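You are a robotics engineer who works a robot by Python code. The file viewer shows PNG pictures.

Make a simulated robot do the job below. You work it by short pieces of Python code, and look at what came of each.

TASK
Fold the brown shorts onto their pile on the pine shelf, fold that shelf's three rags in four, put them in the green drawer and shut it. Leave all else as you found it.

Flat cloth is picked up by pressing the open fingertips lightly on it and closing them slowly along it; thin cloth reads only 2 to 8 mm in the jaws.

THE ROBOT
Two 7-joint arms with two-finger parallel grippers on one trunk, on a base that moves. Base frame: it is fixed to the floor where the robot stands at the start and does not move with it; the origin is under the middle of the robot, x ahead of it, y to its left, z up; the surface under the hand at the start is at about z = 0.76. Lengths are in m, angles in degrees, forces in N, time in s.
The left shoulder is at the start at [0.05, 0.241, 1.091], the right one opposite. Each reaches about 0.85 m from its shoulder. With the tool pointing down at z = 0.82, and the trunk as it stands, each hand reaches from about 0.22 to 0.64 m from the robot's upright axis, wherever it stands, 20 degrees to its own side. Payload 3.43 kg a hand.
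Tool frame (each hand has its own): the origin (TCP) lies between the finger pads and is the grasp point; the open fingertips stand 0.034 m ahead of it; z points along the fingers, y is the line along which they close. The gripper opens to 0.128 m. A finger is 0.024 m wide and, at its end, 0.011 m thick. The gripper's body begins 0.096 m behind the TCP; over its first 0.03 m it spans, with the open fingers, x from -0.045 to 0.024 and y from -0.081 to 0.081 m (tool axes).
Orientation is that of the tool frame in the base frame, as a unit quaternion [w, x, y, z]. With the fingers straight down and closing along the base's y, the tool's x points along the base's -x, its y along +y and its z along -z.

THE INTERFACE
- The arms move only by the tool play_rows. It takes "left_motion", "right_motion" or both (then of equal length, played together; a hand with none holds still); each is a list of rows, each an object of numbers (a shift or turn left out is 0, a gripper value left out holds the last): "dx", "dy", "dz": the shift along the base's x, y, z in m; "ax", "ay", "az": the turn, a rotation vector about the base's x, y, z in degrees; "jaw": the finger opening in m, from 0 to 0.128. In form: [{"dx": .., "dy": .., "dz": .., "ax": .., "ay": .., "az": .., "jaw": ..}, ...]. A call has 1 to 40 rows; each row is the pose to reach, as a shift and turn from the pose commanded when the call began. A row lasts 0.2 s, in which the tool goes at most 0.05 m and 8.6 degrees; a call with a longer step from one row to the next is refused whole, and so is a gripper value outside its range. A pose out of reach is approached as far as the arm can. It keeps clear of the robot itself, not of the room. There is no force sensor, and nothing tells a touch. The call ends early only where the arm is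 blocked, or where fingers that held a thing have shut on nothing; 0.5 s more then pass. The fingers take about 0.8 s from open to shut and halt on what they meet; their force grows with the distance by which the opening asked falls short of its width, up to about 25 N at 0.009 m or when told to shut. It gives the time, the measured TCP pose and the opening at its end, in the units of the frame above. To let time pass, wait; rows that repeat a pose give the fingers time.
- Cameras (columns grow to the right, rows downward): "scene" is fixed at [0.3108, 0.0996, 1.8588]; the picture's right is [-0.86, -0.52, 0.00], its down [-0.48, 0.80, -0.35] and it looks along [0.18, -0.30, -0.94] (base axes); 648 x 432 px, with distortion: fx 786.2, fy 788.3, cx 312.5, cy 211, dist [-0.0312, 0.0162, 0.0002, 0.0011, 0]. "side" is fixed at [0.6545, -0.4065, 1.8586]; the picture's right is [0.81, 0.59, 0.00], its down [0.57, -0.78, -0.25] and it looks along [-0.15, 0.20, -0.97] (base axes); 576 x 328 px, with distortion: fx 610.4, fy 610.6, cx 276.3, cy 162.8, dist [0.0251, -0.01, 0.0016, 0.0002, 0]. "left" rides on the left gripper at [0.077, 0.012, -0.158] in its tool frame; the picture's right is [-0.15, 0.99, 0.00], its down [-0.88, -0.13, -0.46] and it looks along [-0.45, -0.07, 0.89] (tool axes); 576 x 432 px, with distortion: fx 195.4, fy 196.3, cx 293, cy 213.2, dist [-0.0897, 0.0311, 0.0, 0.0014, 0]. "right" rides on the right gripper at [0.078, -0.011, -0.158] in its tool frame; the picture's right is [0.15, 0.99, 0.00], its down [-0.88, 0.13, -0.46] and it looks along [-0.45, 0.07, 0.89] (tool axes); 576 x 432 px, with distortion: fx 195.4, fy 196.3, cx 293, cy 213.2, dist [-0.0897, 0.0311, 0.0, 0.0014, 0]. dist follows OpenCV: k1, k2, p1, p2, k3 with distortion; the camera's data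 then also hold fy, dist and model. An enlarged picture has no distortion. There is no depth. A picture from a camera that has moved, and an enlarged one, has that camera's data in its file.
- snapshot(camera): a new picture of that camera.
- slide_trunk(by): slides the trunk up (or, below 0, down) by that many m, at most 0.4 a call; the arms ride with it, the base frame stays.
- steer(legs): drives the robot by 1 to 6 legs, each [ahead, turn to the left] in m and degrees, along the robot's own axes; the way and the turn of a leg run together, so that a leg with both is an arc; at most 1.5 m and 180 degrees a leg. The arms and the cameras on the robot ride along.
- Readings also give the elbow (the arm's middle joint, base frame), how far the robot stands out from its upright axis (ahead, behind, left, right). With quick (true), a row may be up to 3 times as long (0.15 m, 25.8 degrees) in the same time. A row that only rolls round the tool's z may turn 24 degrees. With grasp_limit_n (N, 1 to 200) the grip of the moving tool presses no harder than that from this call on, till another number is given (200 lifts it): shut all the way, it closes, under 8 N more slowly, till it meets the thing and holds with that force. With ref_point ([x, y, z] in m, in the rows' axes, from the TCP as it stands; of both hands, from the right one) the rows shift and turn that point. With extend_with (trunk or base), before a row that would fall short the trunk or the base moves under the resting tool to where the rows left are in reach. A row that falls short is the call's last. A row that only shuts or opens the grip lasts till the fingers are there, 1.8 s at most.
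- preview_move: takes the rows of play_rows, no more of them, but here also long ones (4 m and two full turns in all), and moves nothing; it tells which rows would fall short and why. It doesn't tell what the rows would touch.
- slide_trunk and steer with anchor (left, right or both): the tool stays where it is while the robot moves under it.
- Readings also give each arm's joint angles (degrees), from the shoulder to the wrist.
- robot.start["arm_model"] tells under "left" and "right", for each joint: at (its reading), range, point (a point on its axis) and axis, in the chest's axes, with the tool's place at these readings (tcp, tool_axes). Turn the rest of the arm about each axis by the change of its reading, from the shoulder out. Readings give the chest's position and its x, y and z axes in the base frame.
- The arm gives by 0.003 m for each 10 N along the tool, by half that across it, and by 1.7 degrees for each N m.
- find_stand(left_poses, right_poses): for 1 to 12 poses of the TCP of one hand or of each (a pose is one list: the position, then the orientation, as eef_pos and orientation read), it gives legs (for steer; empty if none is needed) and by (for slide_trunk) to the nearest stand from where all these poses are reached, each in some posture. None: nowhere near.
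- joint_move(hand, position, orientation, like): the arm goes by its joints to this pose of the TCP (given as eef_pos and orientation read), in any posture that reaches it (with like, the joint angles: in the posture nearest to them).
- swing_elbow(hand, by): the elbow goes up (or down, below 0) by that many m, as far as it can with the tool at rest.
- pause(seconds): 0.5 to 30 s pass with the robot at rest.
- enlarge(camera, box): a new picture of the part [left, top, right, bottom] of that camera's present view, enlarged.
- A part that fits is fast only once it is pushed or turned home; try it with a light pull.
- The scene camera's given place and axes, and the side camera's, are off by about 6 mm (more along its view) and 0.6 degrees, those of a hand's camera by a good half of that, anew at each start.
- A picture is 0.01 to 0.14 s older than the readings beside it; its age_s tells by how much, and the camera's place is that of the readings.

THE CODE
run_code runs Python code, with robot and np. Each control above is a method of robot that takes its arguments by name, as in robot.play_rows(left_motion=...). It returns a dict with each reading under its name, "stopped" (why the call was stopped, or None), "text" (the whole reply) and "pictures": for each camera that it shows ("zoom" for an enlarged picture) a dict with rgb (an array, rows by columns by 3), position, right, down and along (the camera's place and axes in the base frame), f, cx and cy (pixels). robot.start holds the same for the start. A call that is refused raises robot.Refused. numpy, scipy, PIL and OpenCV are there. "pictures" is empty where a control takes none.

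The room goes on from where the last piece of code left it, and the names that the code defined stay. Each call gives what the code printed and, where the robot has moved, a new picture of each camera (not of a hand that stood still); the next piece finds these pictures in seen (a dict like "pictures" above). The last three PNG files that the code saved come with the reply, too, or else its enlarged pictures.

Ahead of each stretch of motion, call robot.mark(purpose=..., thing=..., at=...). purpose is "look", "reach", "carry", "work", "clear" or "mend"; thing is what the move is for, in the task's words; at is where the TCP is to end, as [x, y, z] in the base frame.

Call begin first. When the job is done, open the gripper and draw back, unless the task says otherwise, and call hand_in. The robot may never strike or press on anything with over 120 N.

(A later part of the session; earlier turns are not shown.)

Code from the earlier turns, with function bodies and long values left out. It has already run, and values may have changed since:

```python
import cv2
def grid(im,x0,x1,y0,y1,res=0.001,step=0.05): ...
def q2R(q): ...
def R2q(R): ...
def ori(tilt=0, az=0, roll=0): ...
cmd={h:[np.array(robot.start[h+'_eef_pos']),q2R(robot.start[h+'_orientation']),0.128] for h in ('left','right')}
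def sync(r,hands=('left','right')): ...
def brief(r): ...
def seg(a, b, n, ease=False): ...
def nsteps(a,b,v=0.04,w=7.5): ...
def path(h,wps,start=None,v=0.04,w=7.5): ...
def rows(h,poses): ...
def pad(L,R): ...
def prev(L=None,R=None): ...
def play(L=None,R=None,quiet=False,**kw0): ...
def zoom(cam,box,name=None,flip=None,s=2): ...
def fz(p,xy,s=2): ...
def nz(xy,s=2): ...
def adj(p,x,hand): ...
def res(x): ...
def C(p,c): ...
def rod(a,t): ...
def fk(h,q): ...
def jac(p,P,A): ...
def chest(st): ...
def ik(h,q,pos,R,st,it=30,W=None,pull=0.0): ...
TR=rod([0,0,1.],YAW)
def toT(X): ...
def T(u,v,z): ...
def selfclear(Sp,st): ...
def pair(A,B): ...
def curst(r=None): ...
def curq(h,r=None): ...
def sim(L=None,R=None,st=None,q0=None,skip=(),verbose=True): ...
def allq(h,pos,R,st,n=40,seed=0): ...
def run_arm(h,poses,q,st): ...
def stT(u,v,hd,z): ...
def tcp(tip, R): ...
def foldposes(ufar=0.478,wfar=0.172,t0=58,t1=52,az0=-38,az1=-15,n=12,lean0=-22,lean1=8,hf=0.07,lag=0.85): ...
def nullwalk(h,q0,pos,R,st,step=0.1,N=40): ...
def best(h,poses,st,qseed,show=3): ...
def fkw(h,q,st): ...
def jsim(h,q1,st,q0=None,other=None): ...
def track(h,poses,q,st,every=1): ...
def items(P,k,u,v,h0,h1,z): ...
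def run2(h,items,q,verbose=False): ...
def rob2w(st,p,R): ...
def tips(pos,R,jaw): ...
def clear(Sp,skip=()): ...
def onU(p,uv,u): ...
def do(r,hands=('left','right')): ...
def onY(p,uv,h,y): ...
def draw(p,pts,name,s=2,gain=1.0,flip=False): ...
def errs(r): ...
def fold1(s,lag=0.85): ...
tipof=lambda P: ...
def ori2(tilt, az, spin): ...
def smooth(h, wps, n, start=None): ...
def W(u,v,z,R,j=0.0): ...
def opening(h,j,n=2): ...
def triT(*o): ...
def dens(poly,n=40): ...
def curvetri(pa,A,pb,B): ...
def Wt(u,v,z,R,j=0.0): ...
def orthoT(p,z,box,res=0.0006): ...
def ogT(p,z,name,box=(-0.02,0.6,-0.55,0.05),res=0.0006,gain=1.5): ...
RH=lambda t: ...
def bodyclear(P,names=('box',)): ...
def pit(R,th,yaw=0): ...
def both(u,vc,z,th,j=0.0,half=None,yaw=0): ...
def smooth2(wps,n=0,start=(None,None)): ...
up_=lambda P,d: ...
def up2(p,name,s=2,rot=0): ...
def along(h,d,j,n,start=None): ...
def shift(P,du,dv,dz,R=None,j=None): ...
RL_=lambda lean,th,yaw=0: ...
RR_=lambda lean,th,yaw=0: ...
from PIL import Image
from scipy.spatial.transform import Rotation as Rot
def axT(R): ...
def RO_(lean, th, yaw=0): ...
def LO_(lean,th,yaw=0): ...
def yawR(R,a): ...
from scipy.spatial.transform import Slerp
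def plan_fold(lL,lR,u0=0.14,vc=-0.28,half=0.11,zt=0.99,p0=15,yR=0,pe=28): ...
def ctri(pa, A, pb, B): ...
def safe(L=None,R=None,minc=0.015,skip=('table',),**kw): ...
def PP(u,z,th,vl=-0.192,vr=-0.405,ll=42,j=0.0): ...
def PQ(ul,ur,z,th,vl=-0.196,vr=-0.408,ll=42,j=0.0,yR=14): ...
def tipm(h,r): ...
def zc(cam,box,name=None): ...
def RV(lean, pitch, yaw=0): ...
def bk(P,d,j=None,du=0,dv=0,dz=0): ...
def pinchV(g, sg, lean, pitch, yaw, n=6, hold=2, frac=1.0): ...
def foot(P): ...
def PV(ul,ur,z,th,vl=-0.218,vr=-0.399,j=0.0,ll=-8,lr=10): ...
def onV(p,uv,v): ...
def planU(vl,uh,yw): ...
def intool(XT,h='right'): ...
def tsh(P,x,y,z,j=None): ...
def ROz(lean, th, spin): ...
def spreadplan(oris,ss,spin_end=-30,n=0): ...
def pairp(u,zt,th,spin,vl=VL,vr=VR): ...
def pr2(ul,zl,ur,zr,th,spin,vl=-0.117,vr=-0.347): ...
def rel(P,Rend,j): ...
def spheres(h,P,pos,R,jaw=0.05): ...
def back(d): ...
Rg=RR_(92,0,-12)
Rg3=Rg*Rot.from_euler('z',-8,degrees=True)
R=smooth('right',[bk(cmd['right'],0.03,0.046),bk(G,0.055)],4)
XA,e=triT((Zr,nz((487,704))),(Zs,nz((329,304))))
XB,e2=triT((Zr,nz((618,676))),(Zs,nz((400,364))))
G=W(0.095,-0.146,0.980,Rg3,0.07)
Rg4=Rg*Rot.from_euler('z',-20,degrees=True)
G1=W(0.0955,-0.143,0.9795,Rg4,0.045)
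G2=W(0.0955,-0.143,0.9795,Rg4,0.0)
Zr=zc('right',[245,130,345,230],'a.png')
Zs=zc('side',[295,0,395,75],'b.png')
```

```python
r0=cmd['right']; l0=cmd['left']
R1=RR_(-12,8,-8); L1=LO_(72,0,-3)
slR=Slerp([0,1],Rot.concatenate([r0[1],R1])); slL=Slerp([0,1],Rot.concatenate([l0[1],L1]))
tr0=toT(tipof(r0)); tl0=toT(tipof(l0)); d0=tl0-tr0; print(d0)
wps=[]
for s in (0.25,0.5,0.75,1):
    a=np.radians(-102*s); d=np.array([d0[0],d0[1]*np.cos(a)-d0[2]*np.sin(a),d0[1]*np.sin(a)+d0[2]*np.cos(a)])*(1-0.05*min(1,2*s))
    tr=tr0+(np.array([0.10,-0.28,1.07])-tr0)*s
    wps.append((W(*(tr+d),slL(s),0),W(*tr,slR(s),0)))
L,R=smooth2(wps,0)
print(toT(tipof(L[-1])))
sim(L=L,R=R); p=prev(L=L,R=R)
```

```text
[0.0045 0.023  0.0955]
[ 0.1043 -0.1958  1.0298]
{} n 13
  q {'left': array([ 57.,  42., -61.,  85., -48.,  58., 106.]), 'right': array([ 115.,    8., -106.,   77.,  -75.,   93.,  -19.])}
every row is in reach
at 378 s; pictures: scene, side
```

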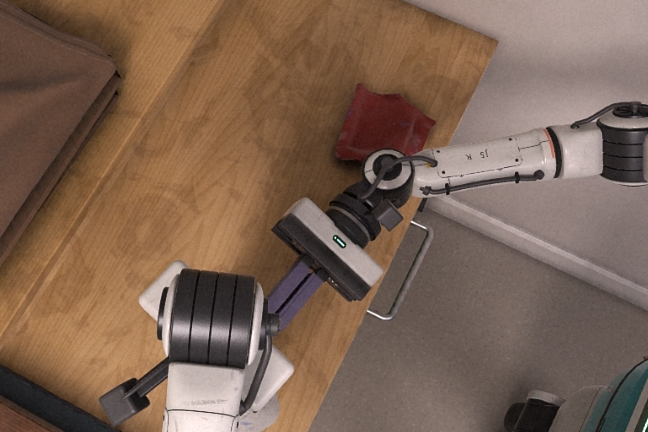

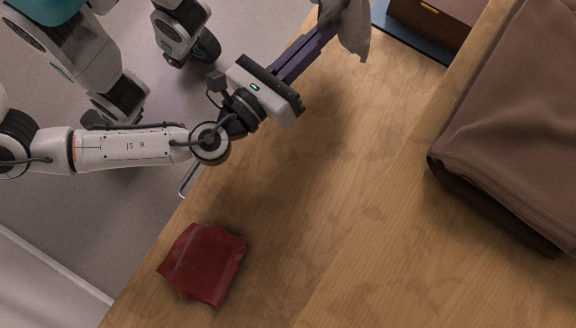

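```python
robot.mark(purpose='work',thing='white rag',at=list(R[-1][0]))
r=play(L=L,R=R)
Zl=zc('left',[190,20,410,260],'a.png')
Zr=zc('right',[200,20,400,230],'b.png')
Zs=zc('side',[250,10,410,150],'c.png')
```

```text
t 381.0 stopped None base [-0.039, -0.0839, 1.5] chest [-0.0418, -0.0836, 1.2253] out [0.58, 0.28, 0.51, 0.33]
  left [0.4683, -0.017, 1.0399] z_t [ 0.03 -0.95 -0.3 ] gap 0.0091 elbow [0.203, 0.361, 1.101] q [56.6, 42.6, -60.0, 85.4, -48.1, 57.3, 106.1]
  right [0.4666, -0.1263, 1.1031] z_t [ 0.12 -0.22 -0.97] gap 0.0028 elbow [0.298, -0.341, 1.351] q [115.0, 8.1, -106.1, 76.8, -74.4, 93.2, -20.0]
at 382 s; pictures: scene, right, left, side, a.png, b.png, c.png
```

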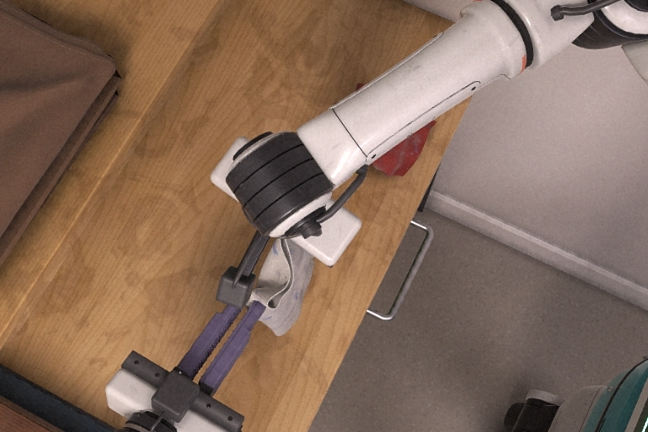

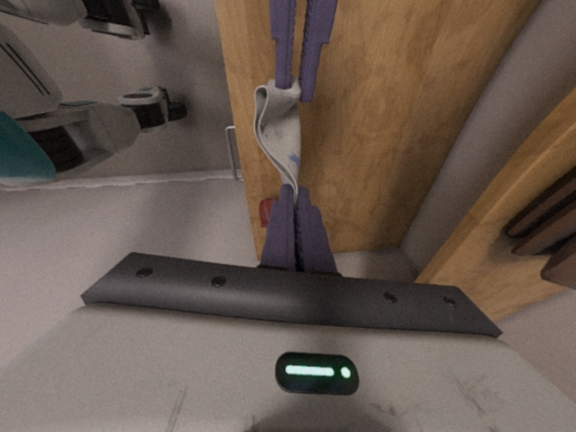

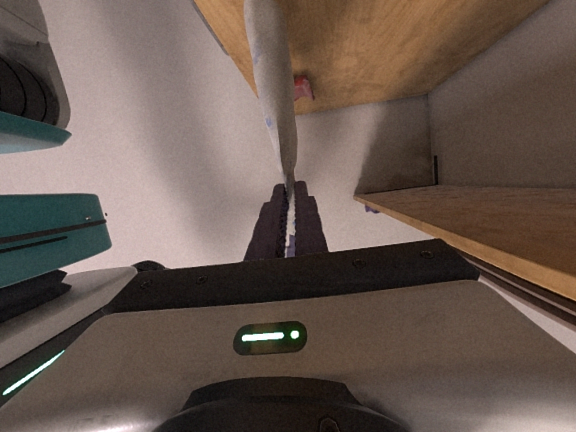

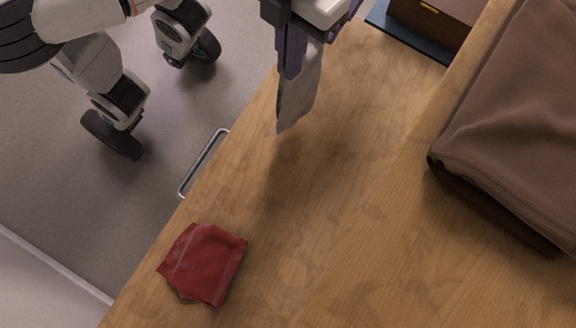

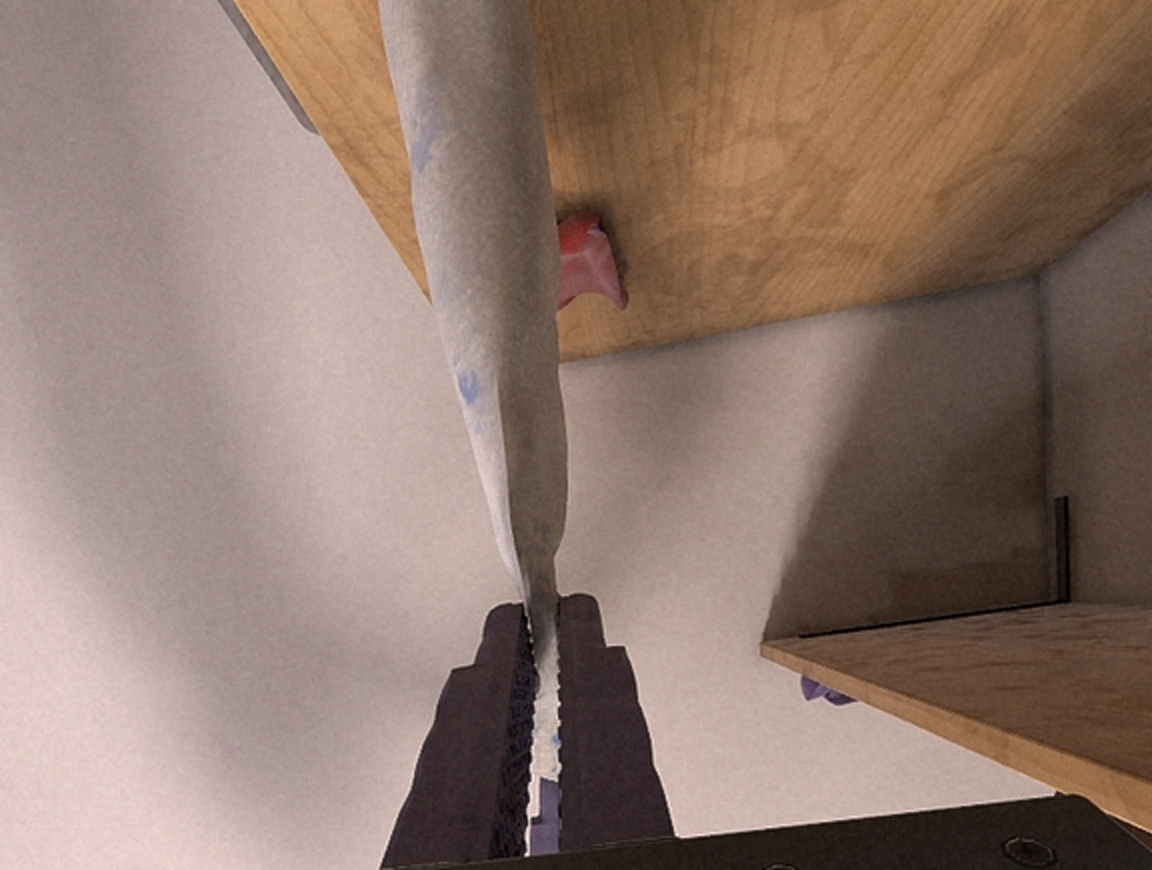

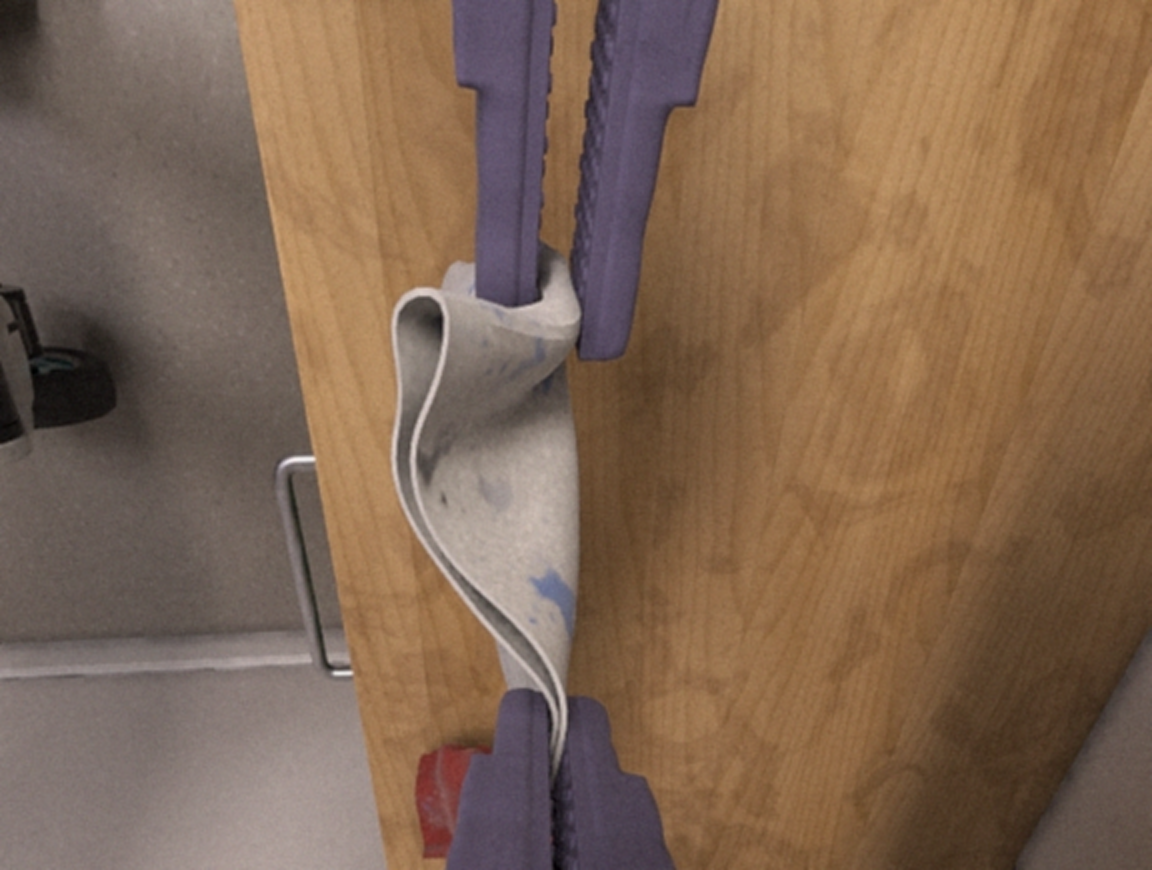

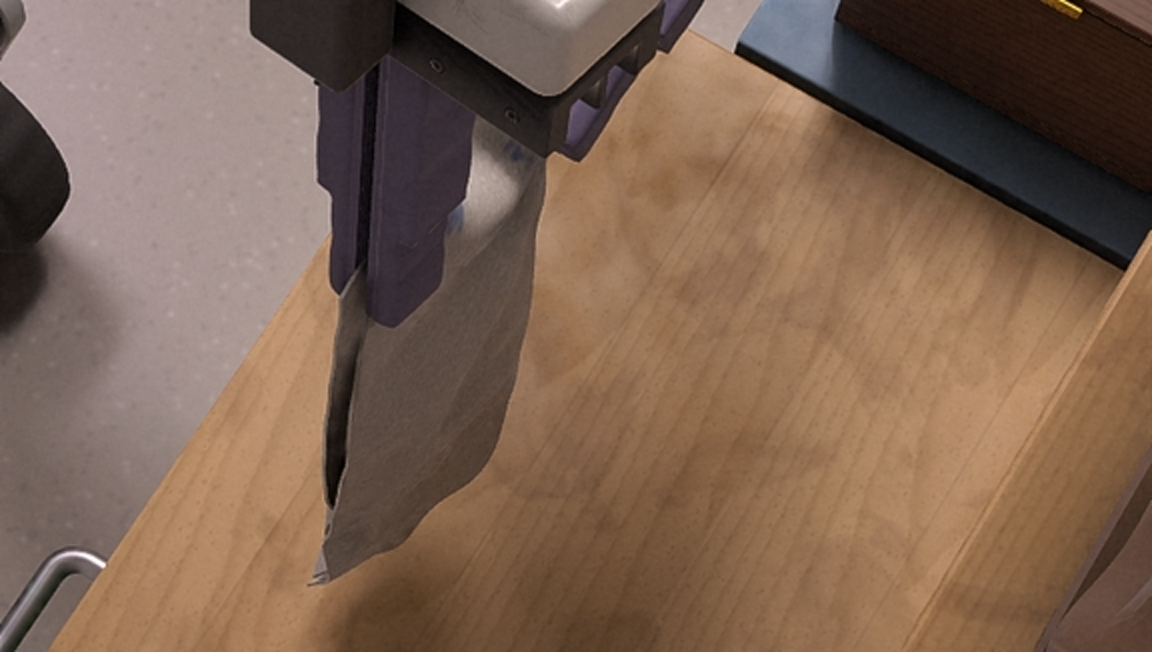

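```python
l0=cmd['left']
L=[shift(l0,0,-0.006,-0.004,j=0.0),shift(l0,0,-0.012,-0.008,j=0.014),shift(l0,0,-0.012,-0.008,j=0.026),shift(l0,0,0.005,-0.008,j=0.036),shift(l0,-0.008,0.03,-0.012,j=0.045),shift(l0,-0.015,0.05,-0.02,j=0.05)]
robot.mark(purpose='reach',thing='white rag',at=list(L[-1][0]))
r=play(L=L)
Zl=zc('left',[190,40,410,260],'a.png')
Zr=zc('right',[200,40,400,230],'b.png')
Zc=zc('scene',[220,220,340,340],'c.png')
```

```text
t 383.6 stopped None base [-0.039, -0.0839, 1.5] chest [-0.0416, -0.0838, 1.2253] out [0.56, 0.28, 0.54, 0.33]
  left [0.4494, 0.032, 1.0202] z_t [ 0.03 -0.95 -0.31] gap 0.05 elbow [0.172, 0.387, 1.1] q [51.8, 49.1, -57.7, 86.7, -44.5, 61.0, 100.1]
  right [0.4668, -0.1262, 1.1025] z_t [ 0.12 -0.22 -0.97] gap 0.0028 elbow [0.298, -0.34, 1.351] q [115.0, 8.0, -106.2, 77.0, -74.6, 93.1, -19.6]
at 385 s; pictures: scene, left, side, a.png, b.png, c.png
```

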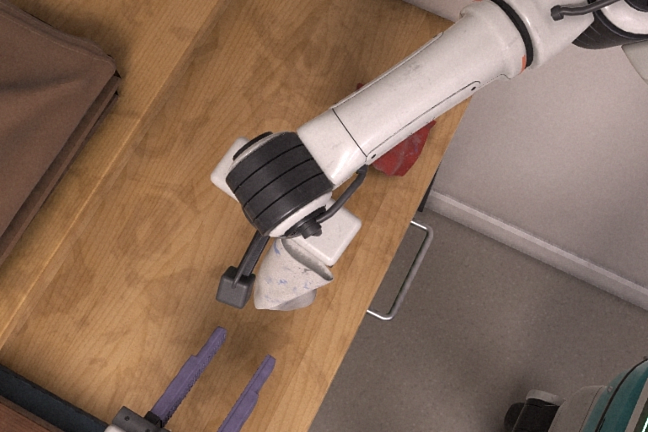

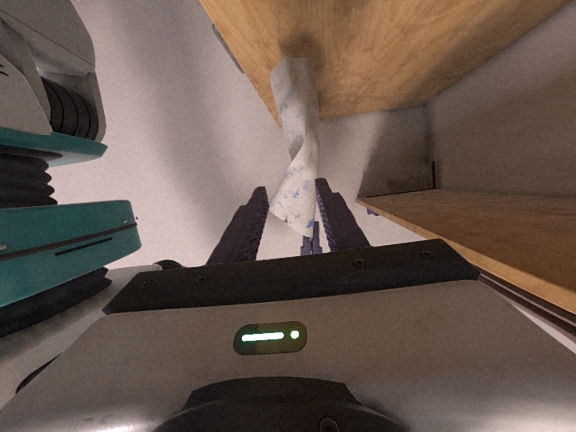

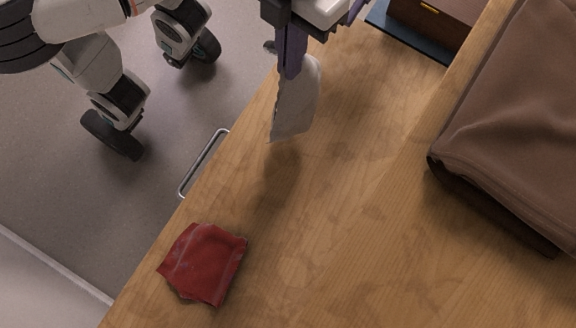

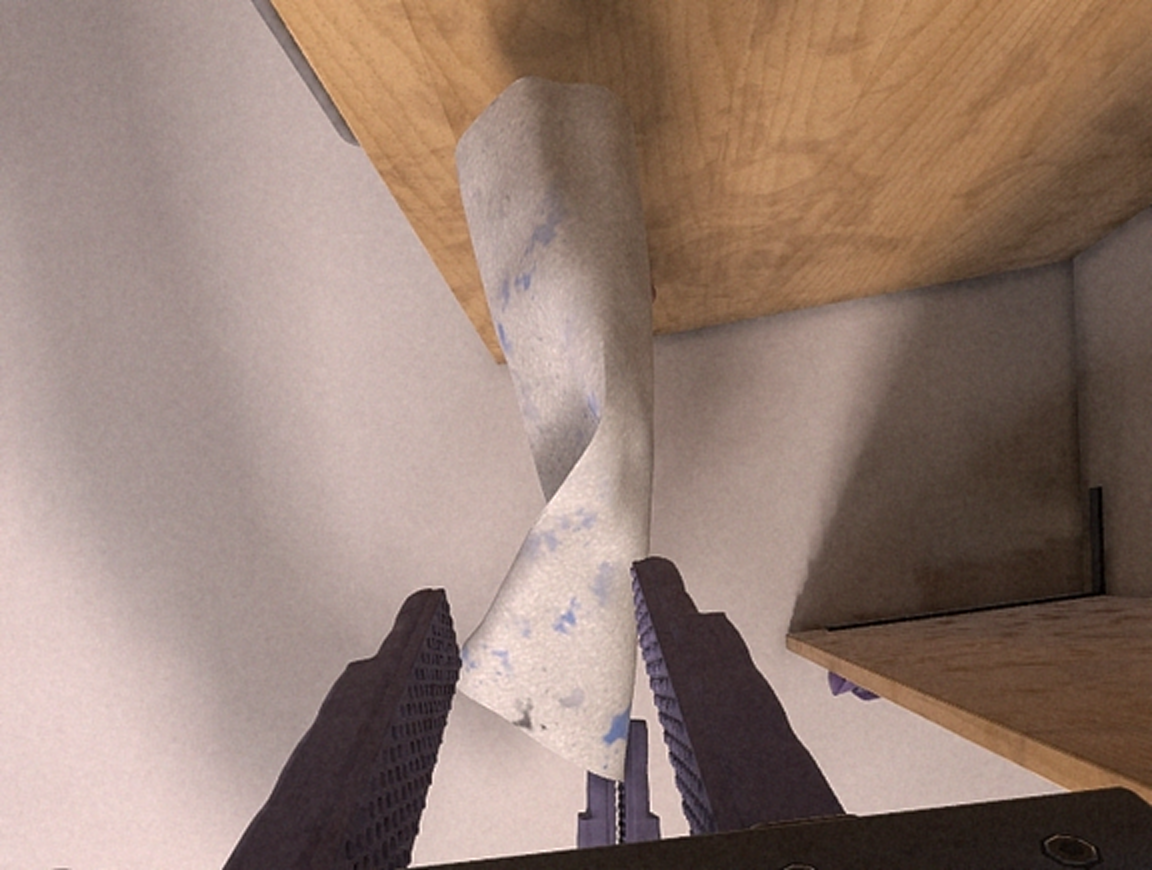

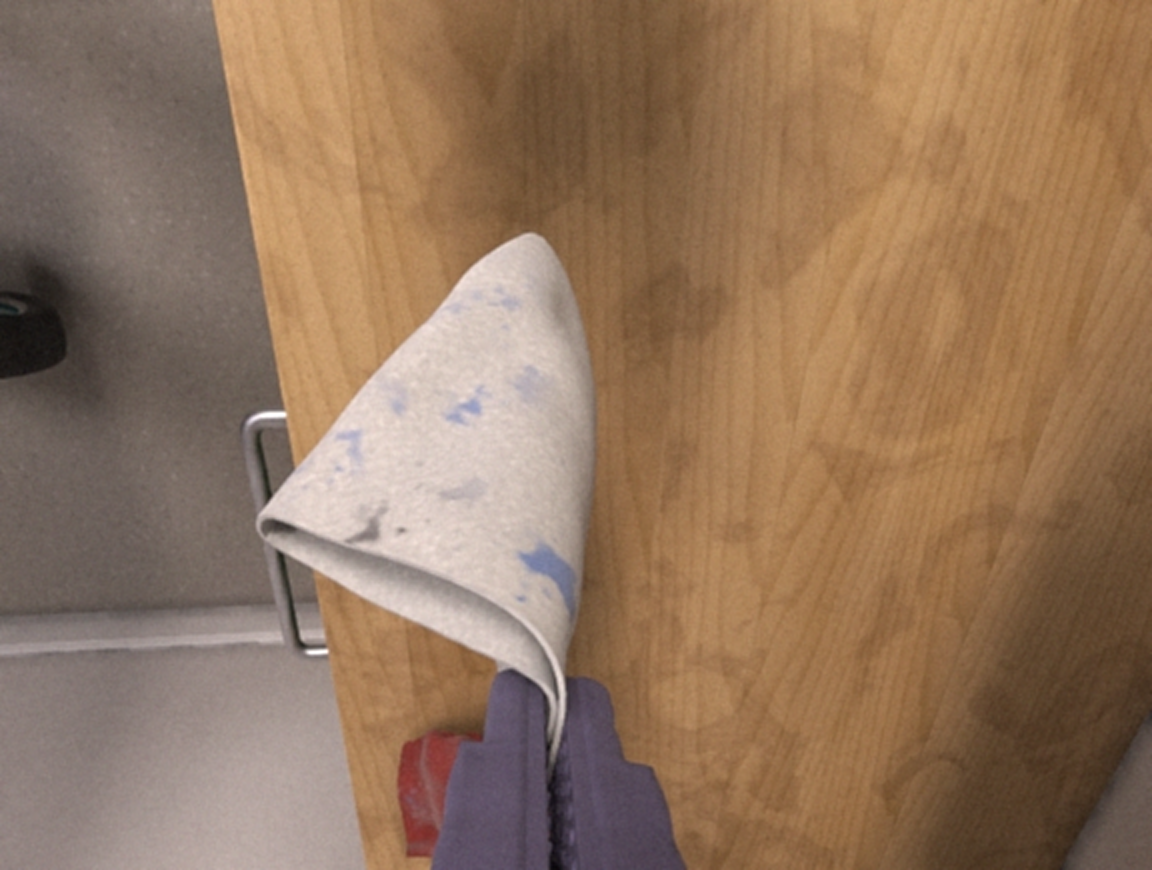

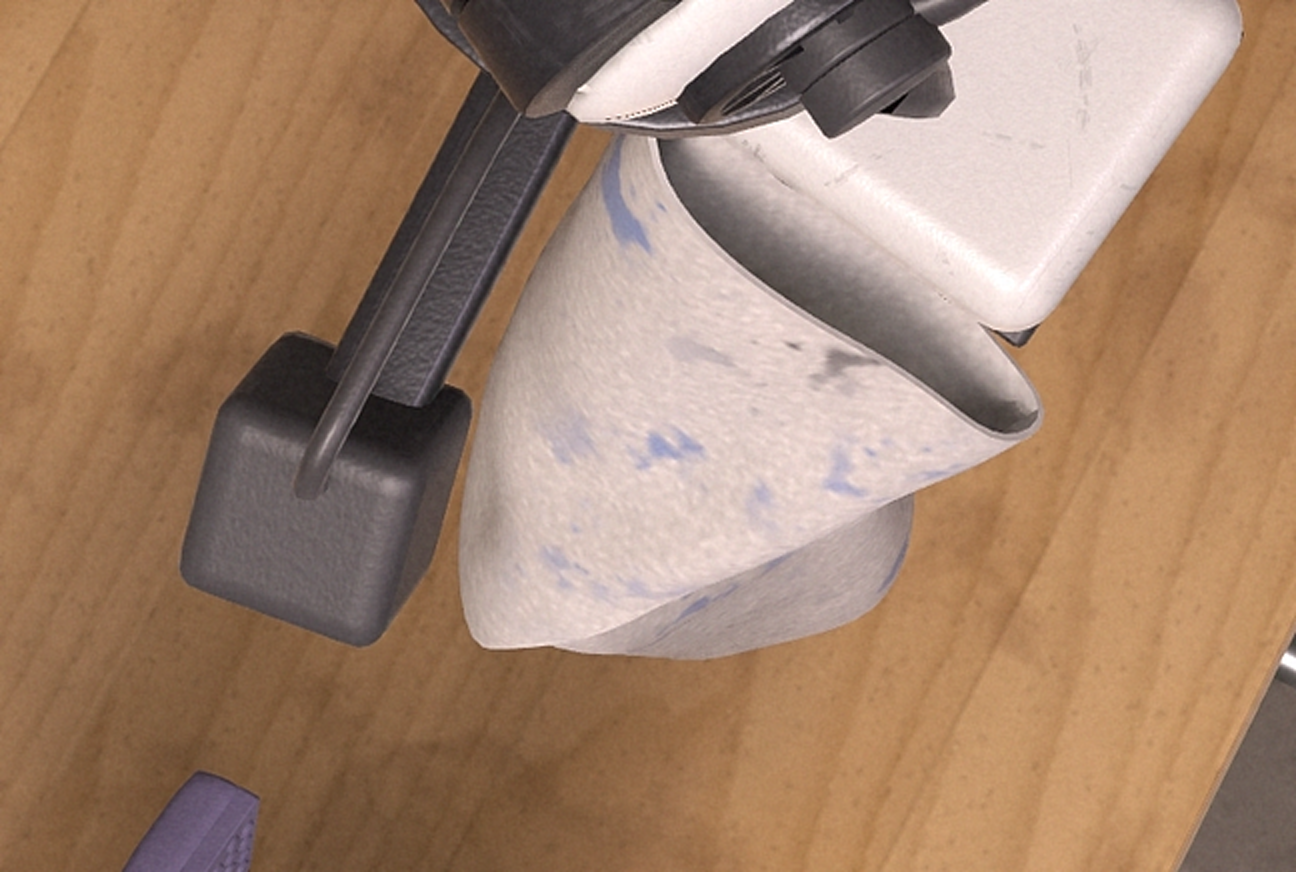

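```python
Zl=zc('left',[245,140,345,250],'a.png')
Zr=zc('right',[200,70,320,200],'b.png')
Zc=zc('scene',[245,225,345,320],'c.png')
```

```text
at 385 s; pictures: a.png, b.png, c.png
```

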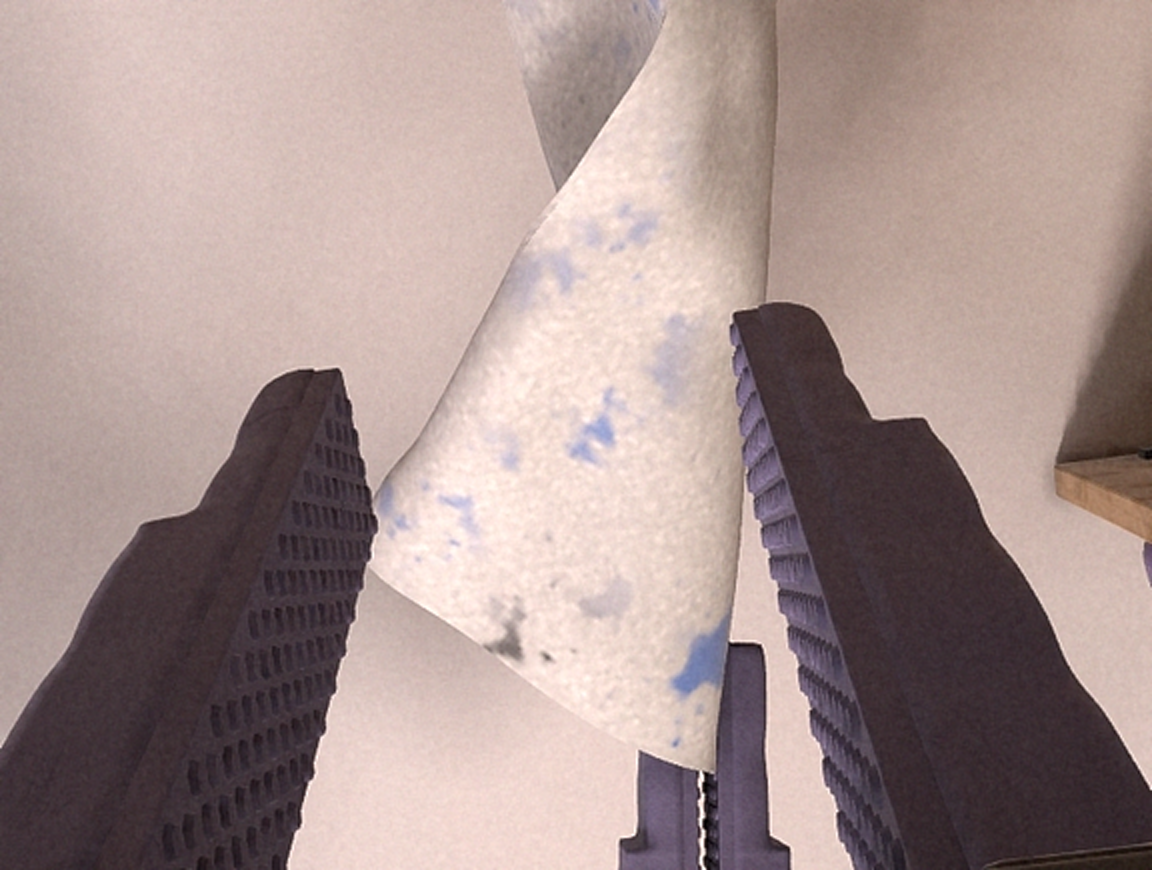

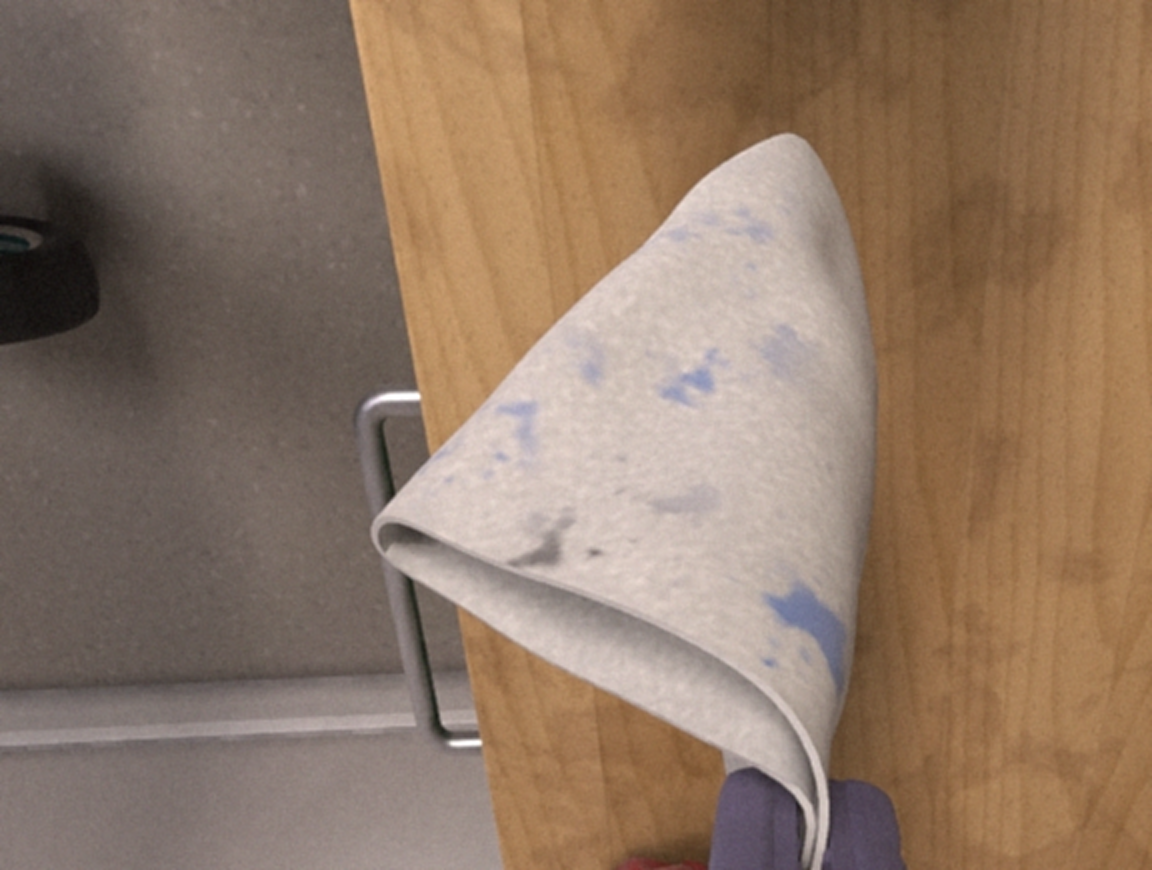

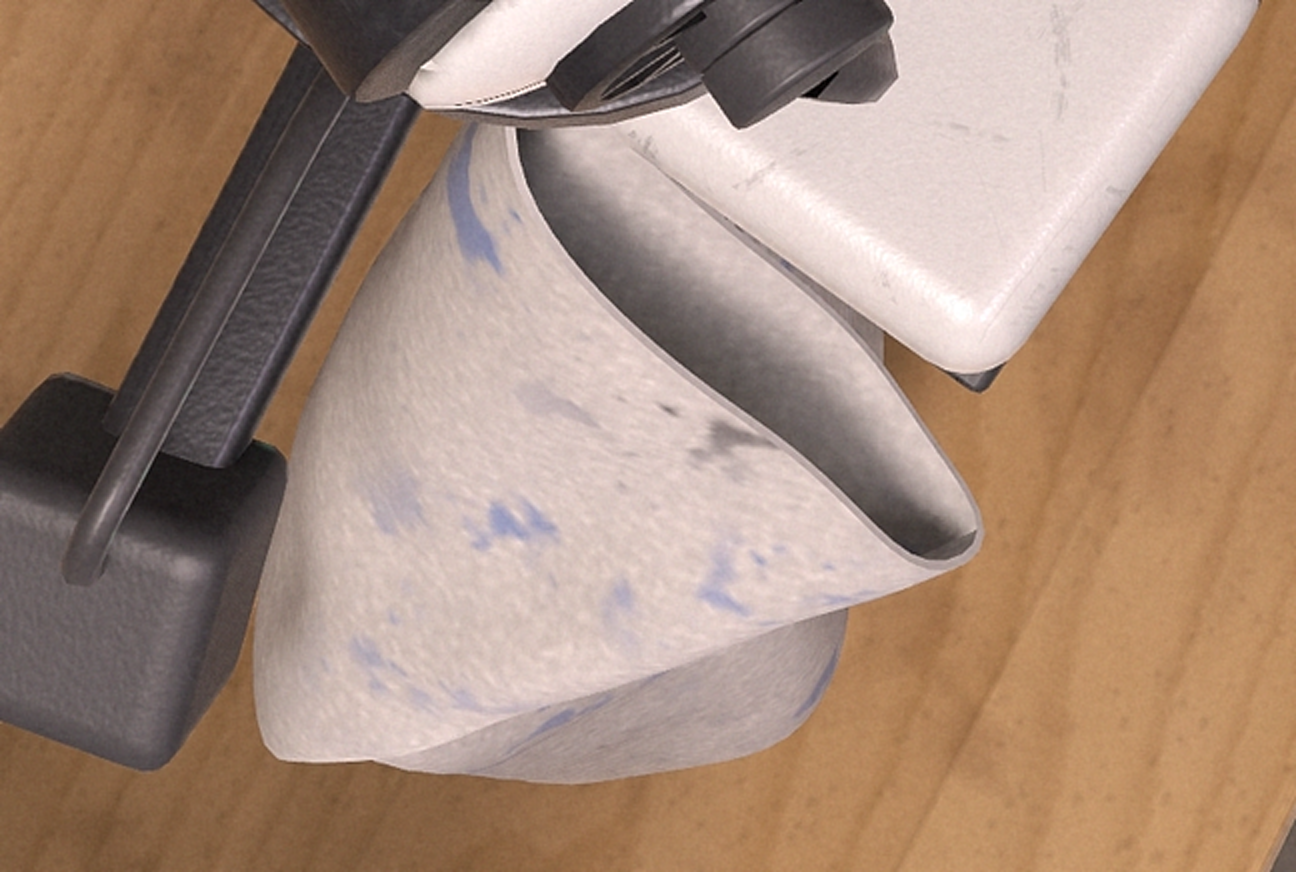

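```python
XM,e=triT((Zr,nz((375,535))),(Zc,nz((972,556)))); print('M',XM,e)
pts={}
for n,a,b,c in [('blue',(693,380),(512,522),(597,432)),('dark',(547,545),(725,438),(508,635)),('b2',(518,412),(722,597),(458,503)),('dot',(595,552),(668,408),(547,657))]:
    X,e=triT((Zr,nz(a)),(Zc,nz(b)),(Zl,nz(c))); pts[n]=X; print(n,X,e)
print('top edge front'); te=ctri(Zr,[(420,528),(510,566),(640,614),(760,678)],Zc,[(940,567),(880,530),(780,445),(640,330),(550,220),(512,130)])
print('top edge back'); tb=ctri(Zr,[(400,570),(480,620),(600,688)],Zc,[(982,530),(940,460),(870,350),(800,290),(680,190)])
print('fold edge'); fe=ctri(Zr,[(430,460),(500,385),(580,305),(650,240)],Zc,[(960,567),(850,603),(700,660),(560,705),(400,755),(300,762)])
```

```text
M [ 0.0357 -0.2393  1.0304] [0.0023 0.0023]
blue [ 0.0891 -0.2217  1.014 ] [0.0027 0.0027 0.0001]
dark [ 0.0651 -0.2335  1.0523] [0.0023 0.0024 0.0003]
b2 [ 0.0608 -0.2228  1.0238] [0.0025 0.0025 0.0001]
dot [ 0.0722 -0.2327  1.0575] [0.0021 0.0021 0.0002]
top edge front
(420, 528) [ 0.04  -0.241  1.019] 0.0005
(510, 566) [ 0.057 -0.24   1.037] 0.0
(640, 614) [ 0.078 -0.242  1.055] 0.0
(760, 678) [ 0.095 -0.248  1.066] 0.0
top edge back
(400, 570) [ 0.037 -0.245  1.026] 0.0006
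(480, 620) [ 0.049 -0.253  1.029] 0.0
(600, 688) [ 0.07  -0.257  1.048] 0.0
fold edge
(430, 460) [ 0.05  -0.217  1.055] 0.0
(500, 385) [ 0.06  -0.211  1.043] 0.0
(580, 305) [ 0.072 -0.204  1.03 ] 0.0
(650, 240) [ 0.083 -0.198  1.014] 0.0
at 385 s; pictures: none, as the robot has not moved
```

```python
def frameT(z,y):
    z=TR@np.array(z,float); z/=np.linalg.norm(z); y=TR@np.array(y,float); y-=z*(y@z); y/=np.linalg.norm(y)
    return Rot.from_matrix(np.c_[np.cross(y,z),y,z])
print(axT(cmd['left'][1]))
r0=cmd['right']; RP=W(0.085,-0.28,1.07,yawR(r0[1],-80),0)
Rg=frameT((0.49,-0.755,-0.43),(0.845,0.325,0.40)); print(axT(Rg))
Mp=np.array([0.114,-0.211,1.033])
LP=W(*(Mp-0.04*axT(Rg)[2]),Rg,0.05)
R=smooth('right',[RP],12); L=smooth('left',[shift(LP,-0.012,0.02,0),LP],12)
safe(L=L,R=R,minc=0.02); p=prev(L=L,R=R); assert 'every row is in reach' in p['text']
robot.mark(purpose='reach',thing='white rag',at=list(L[-1][0]))
r=play(L=L,R=R)
```

```text
[[ 0.02  0.31 -0.95]
 [ 1.   -0.05 -0.  ]
 [-0.05 -0.95 -0.31]]
[[ 0.16  0.57 -0.81]
 [ 0.86  0.33  0.4 ]
 [ 0.49 -0.76 -0.43]]
{'l.lim': (5.005, 11)} n 12
  q {'left': array([  51.,   55.,  -58.,  126., -120.,   38.,  167.]), 'right': array([ 113.,    3., -111.,   57.,  -57.,  101.,   45.])}
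every row is in reach
t 388.2 stopped None base [-0.039, -0.0839, 1.5] chest [-0.0417, -0.0837, 1.2263] out [0.64, 0.28, 0.56, 0.31]
  left [0.4396, -0.0107, 1.0652] z_t [ 0.55 -0.72 -0.43] gap 0.05 elbow [0.157, 0.416, 1.147] q [61.5, 58.1, -69.7, 125.6, -121.5, 32.0, 172.7]
  right [0.4622, -0.1299, 1.1023] z_t [-0.19 -0.16 -0.97] gap 0.0028 elbow [0.304, -0.313, 1.339] q [112.7, 3.0, -111.6, 57.3, -57.2, 100.6, 45.4]
at 388 s; pictures: scene, right, left, side
```

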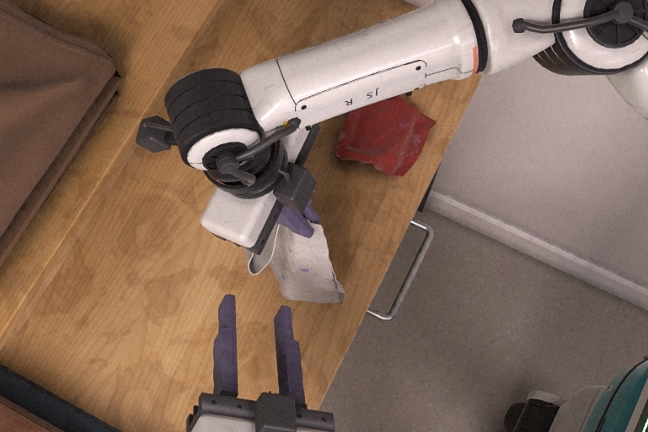

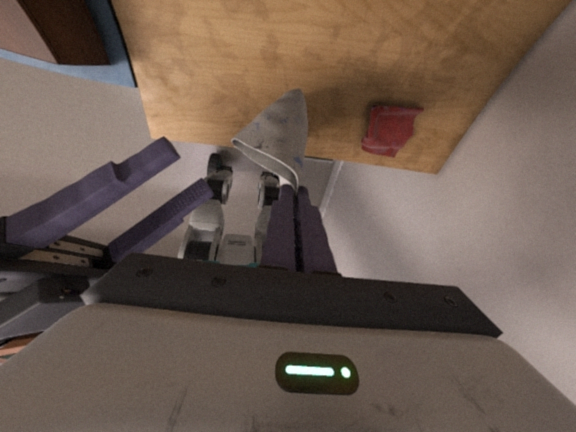

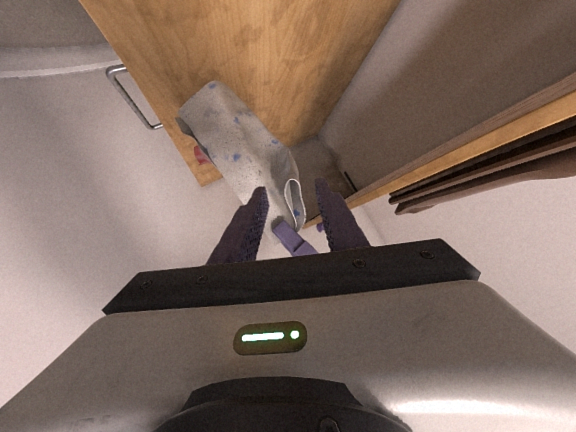

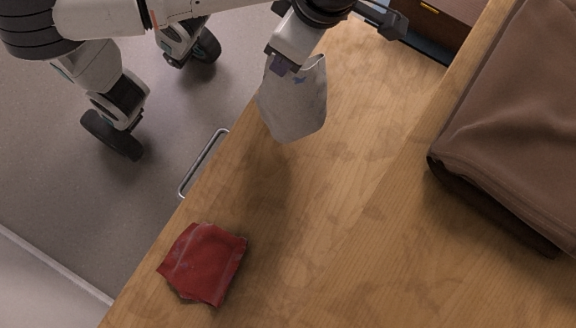

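```python
Zl=zc('left',[245,140,345,250],'a.png')
Zr=zc('right',[200,70,320,200],'b.png')
Zs=zc('side',[275,35,355,115],'c.png')
Zc=zc('scene',[220,225,320,320],'d.png')
```

```text
at 389 s; pictures: b.png, c.png, d.png
```

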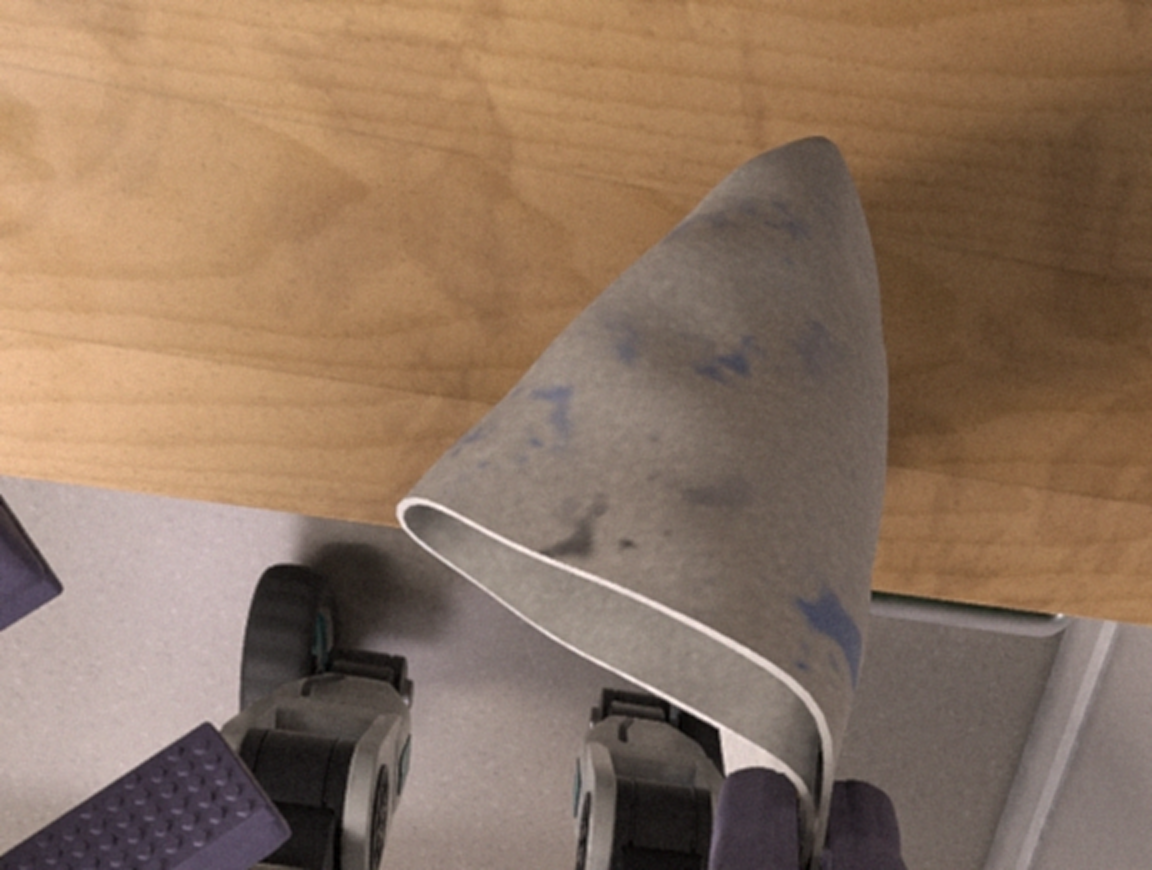

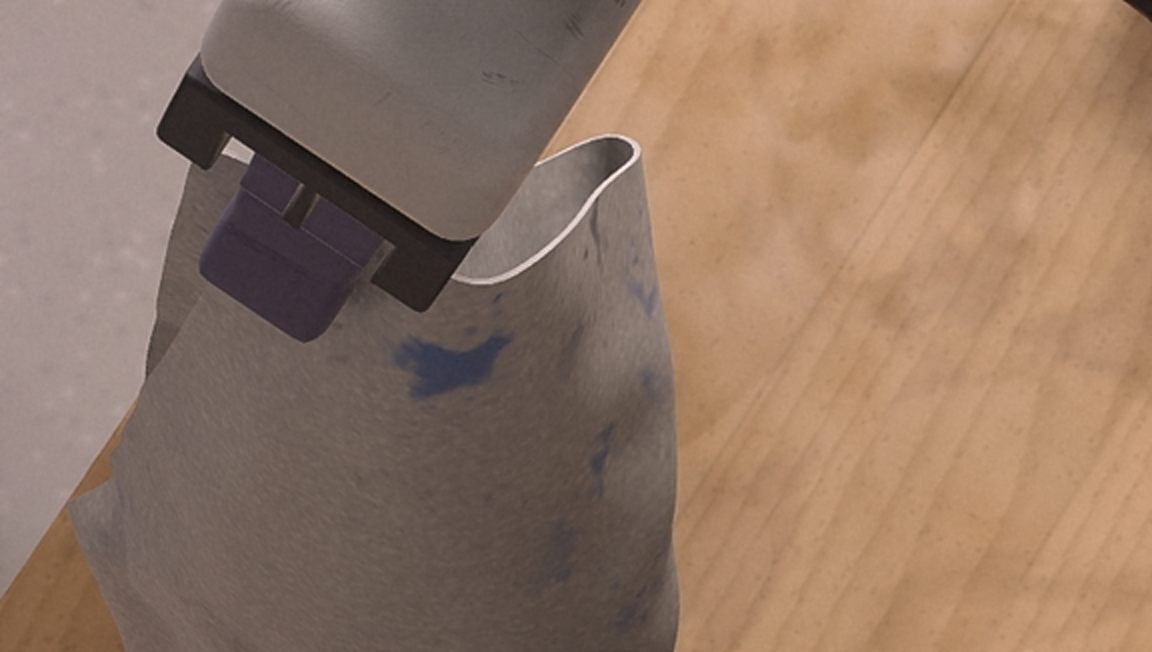

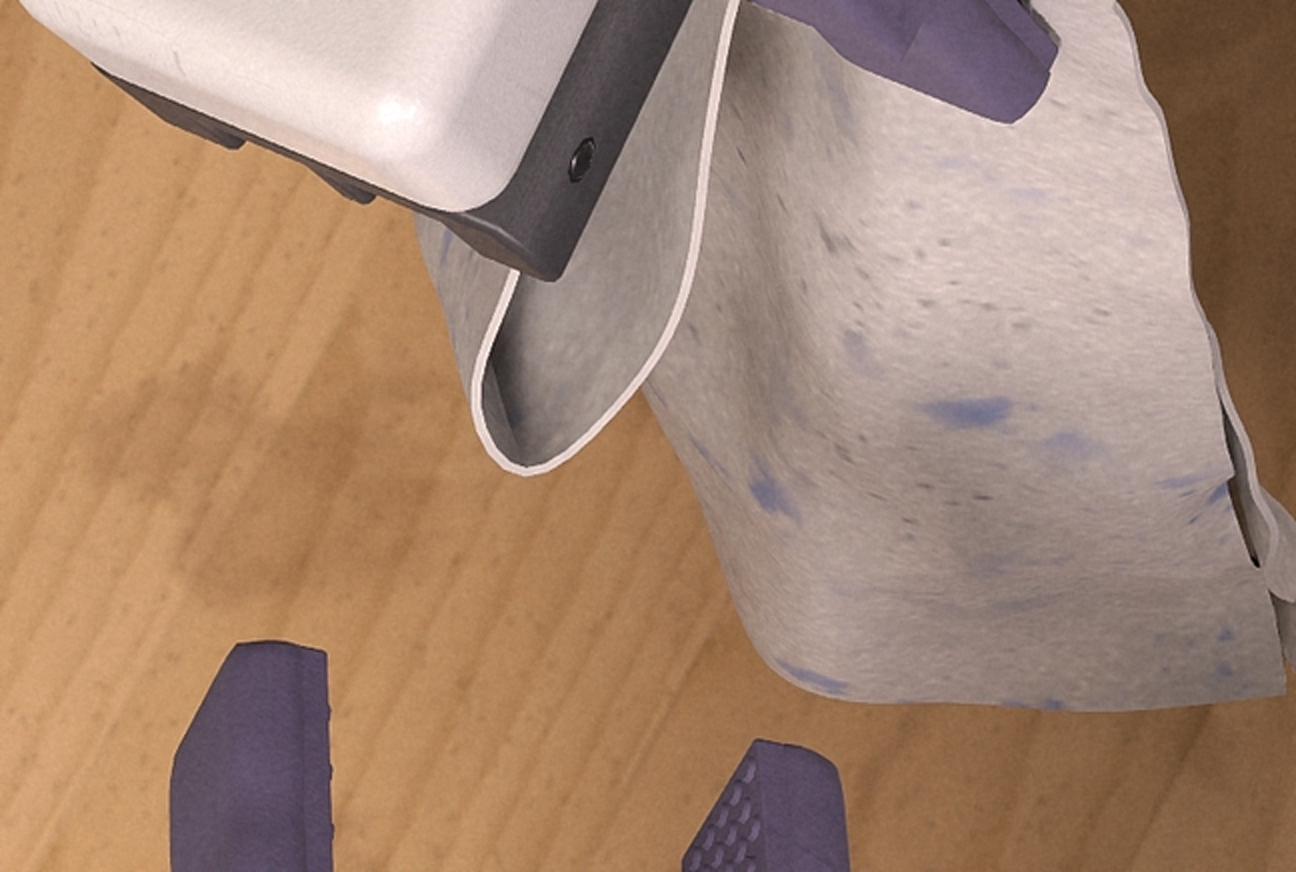

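```python
XM,e=triT((Zr,nz((400,510))),(Zc,nz((515,468))),(Zs,nz((632,140)))); print('M',XM,e,intool(XM,'left'))
fr=ctri(Zr,[(440,505),(520,547),(640,597),(740,650),(800,690)],Zs,[(632,140),(635,160),(600,190),(560,240),(500,280),(455,277)])
ba=ctri(Zr,[(420,545),(530,620),(640,685),(730,740)],Zc,[(515,468),(570,452),(640,385),(685,300),(705,200),(735,0)])
root=toT(tipof(cmd['right'])+cmd['right'][1].apply([0.012,0,-0.024]))
for nm,S in (('front',fr),('back',ba)):
    P=np.array([XM]+[s[0] for s in S]+[root]); print(nm,np.linalg.norm(np.diff(P,axis=0),axis=1).sum().round(4)); print([tuple(intool(p,'left')) for p in P])
fe=ctri(Zr,[(470,430),(540,355),(620,280)],Zs,[(640,155),(655,260),(672,360),(678,470),(675,540)])
print([tuple(intool(f[0],'left')) for f in fe])
Image.fromarray(cv2.resize(Zl['rgb'],None,fx=2,fy=2,interpolation=cv2.INTER_CUBIC)).save('a.png')
```

```text
M [ 0.1154 -0.2127  1.0283] [0.003  0.0027 0.0014] [ 0.0029 -0.0013  0.0441]
(440, 505) [ 0.109 -0.214  1.   ] 0.0
(520, 547) [ 0.113 -0.23   1.025] 0.0
(640, 597) [ 0.111 -0.251  1.037] 0.0009
(740, 650) [ 0.119 -0.264  1.071] 0.0019
(800, 690) [ 0.122 -0.27   1.088] 0.0019
(420, 545) [ 0.114 -0.215  1.031] 0.0
(530, 620) [ 0.104 -0.233  1.035] 0.0
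(640, 685) [ 0.106 -0.251  1.056] 0.0
(730, 740) [ 0.108 -0.264  1.076] 0.0001
front 0.1599
[(np.float64(0.0029), np.float64(-0.0013), np.float64(0.0441)), (np.float64(0.024), np.float64(-0.019), np.float64(0.0546)), (np.float64(-0.0047), np.float64(-0.0106), np.float64(0.0579)), (np.float64(-0.026), np.float64(-0.0141), np.float64(0.0669)), (np.float64(-0.0598), np.float64(0.0022), np.float64(0.0657)), (np.float64(-0.0763), np.float64(0.0094), np.float64(0.065)), (np.float64(-0.0859), np.float64(-0.0087), np.float64(0.0586))]
back 0.0968
[(np.float64(0.0029), np.float64(-0.0013), np.float64(0.0441)), (np.float64(-0.0004), np.float64(-0.0025), np.float64(0.0436)), (np.float64(-0.0155), np.float64(-0.0147), np.float64(0.0513)), (np.float64(-0.0431), np.float64(-0.011), np.float64(0.0566)), (np.float64(-0.0656), np.float64(-0.0051), np.float64(0.0592)), (np.float64(-0.0859), np.float64(-0.0087), np.float64(0.0586))]
(470, 430) [ 0.126 -0.22   1.008] 0.0
(540, 355) [ 0.137 -0.231  0.996] 0.0
(620, 280) [ 0.148 -0.245  0.98 ] 0.0
[(np.float64(0.0171), np.float64(-0.0033), np.float64(0.064)), (np.float64(0.0218), np.float64(-0.0019), np.float64(0.0827)), (np.float64(0.0294), np.float64(-0.0036), np.float64(0.1051))]
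at 389 s; pictures: a.png
```

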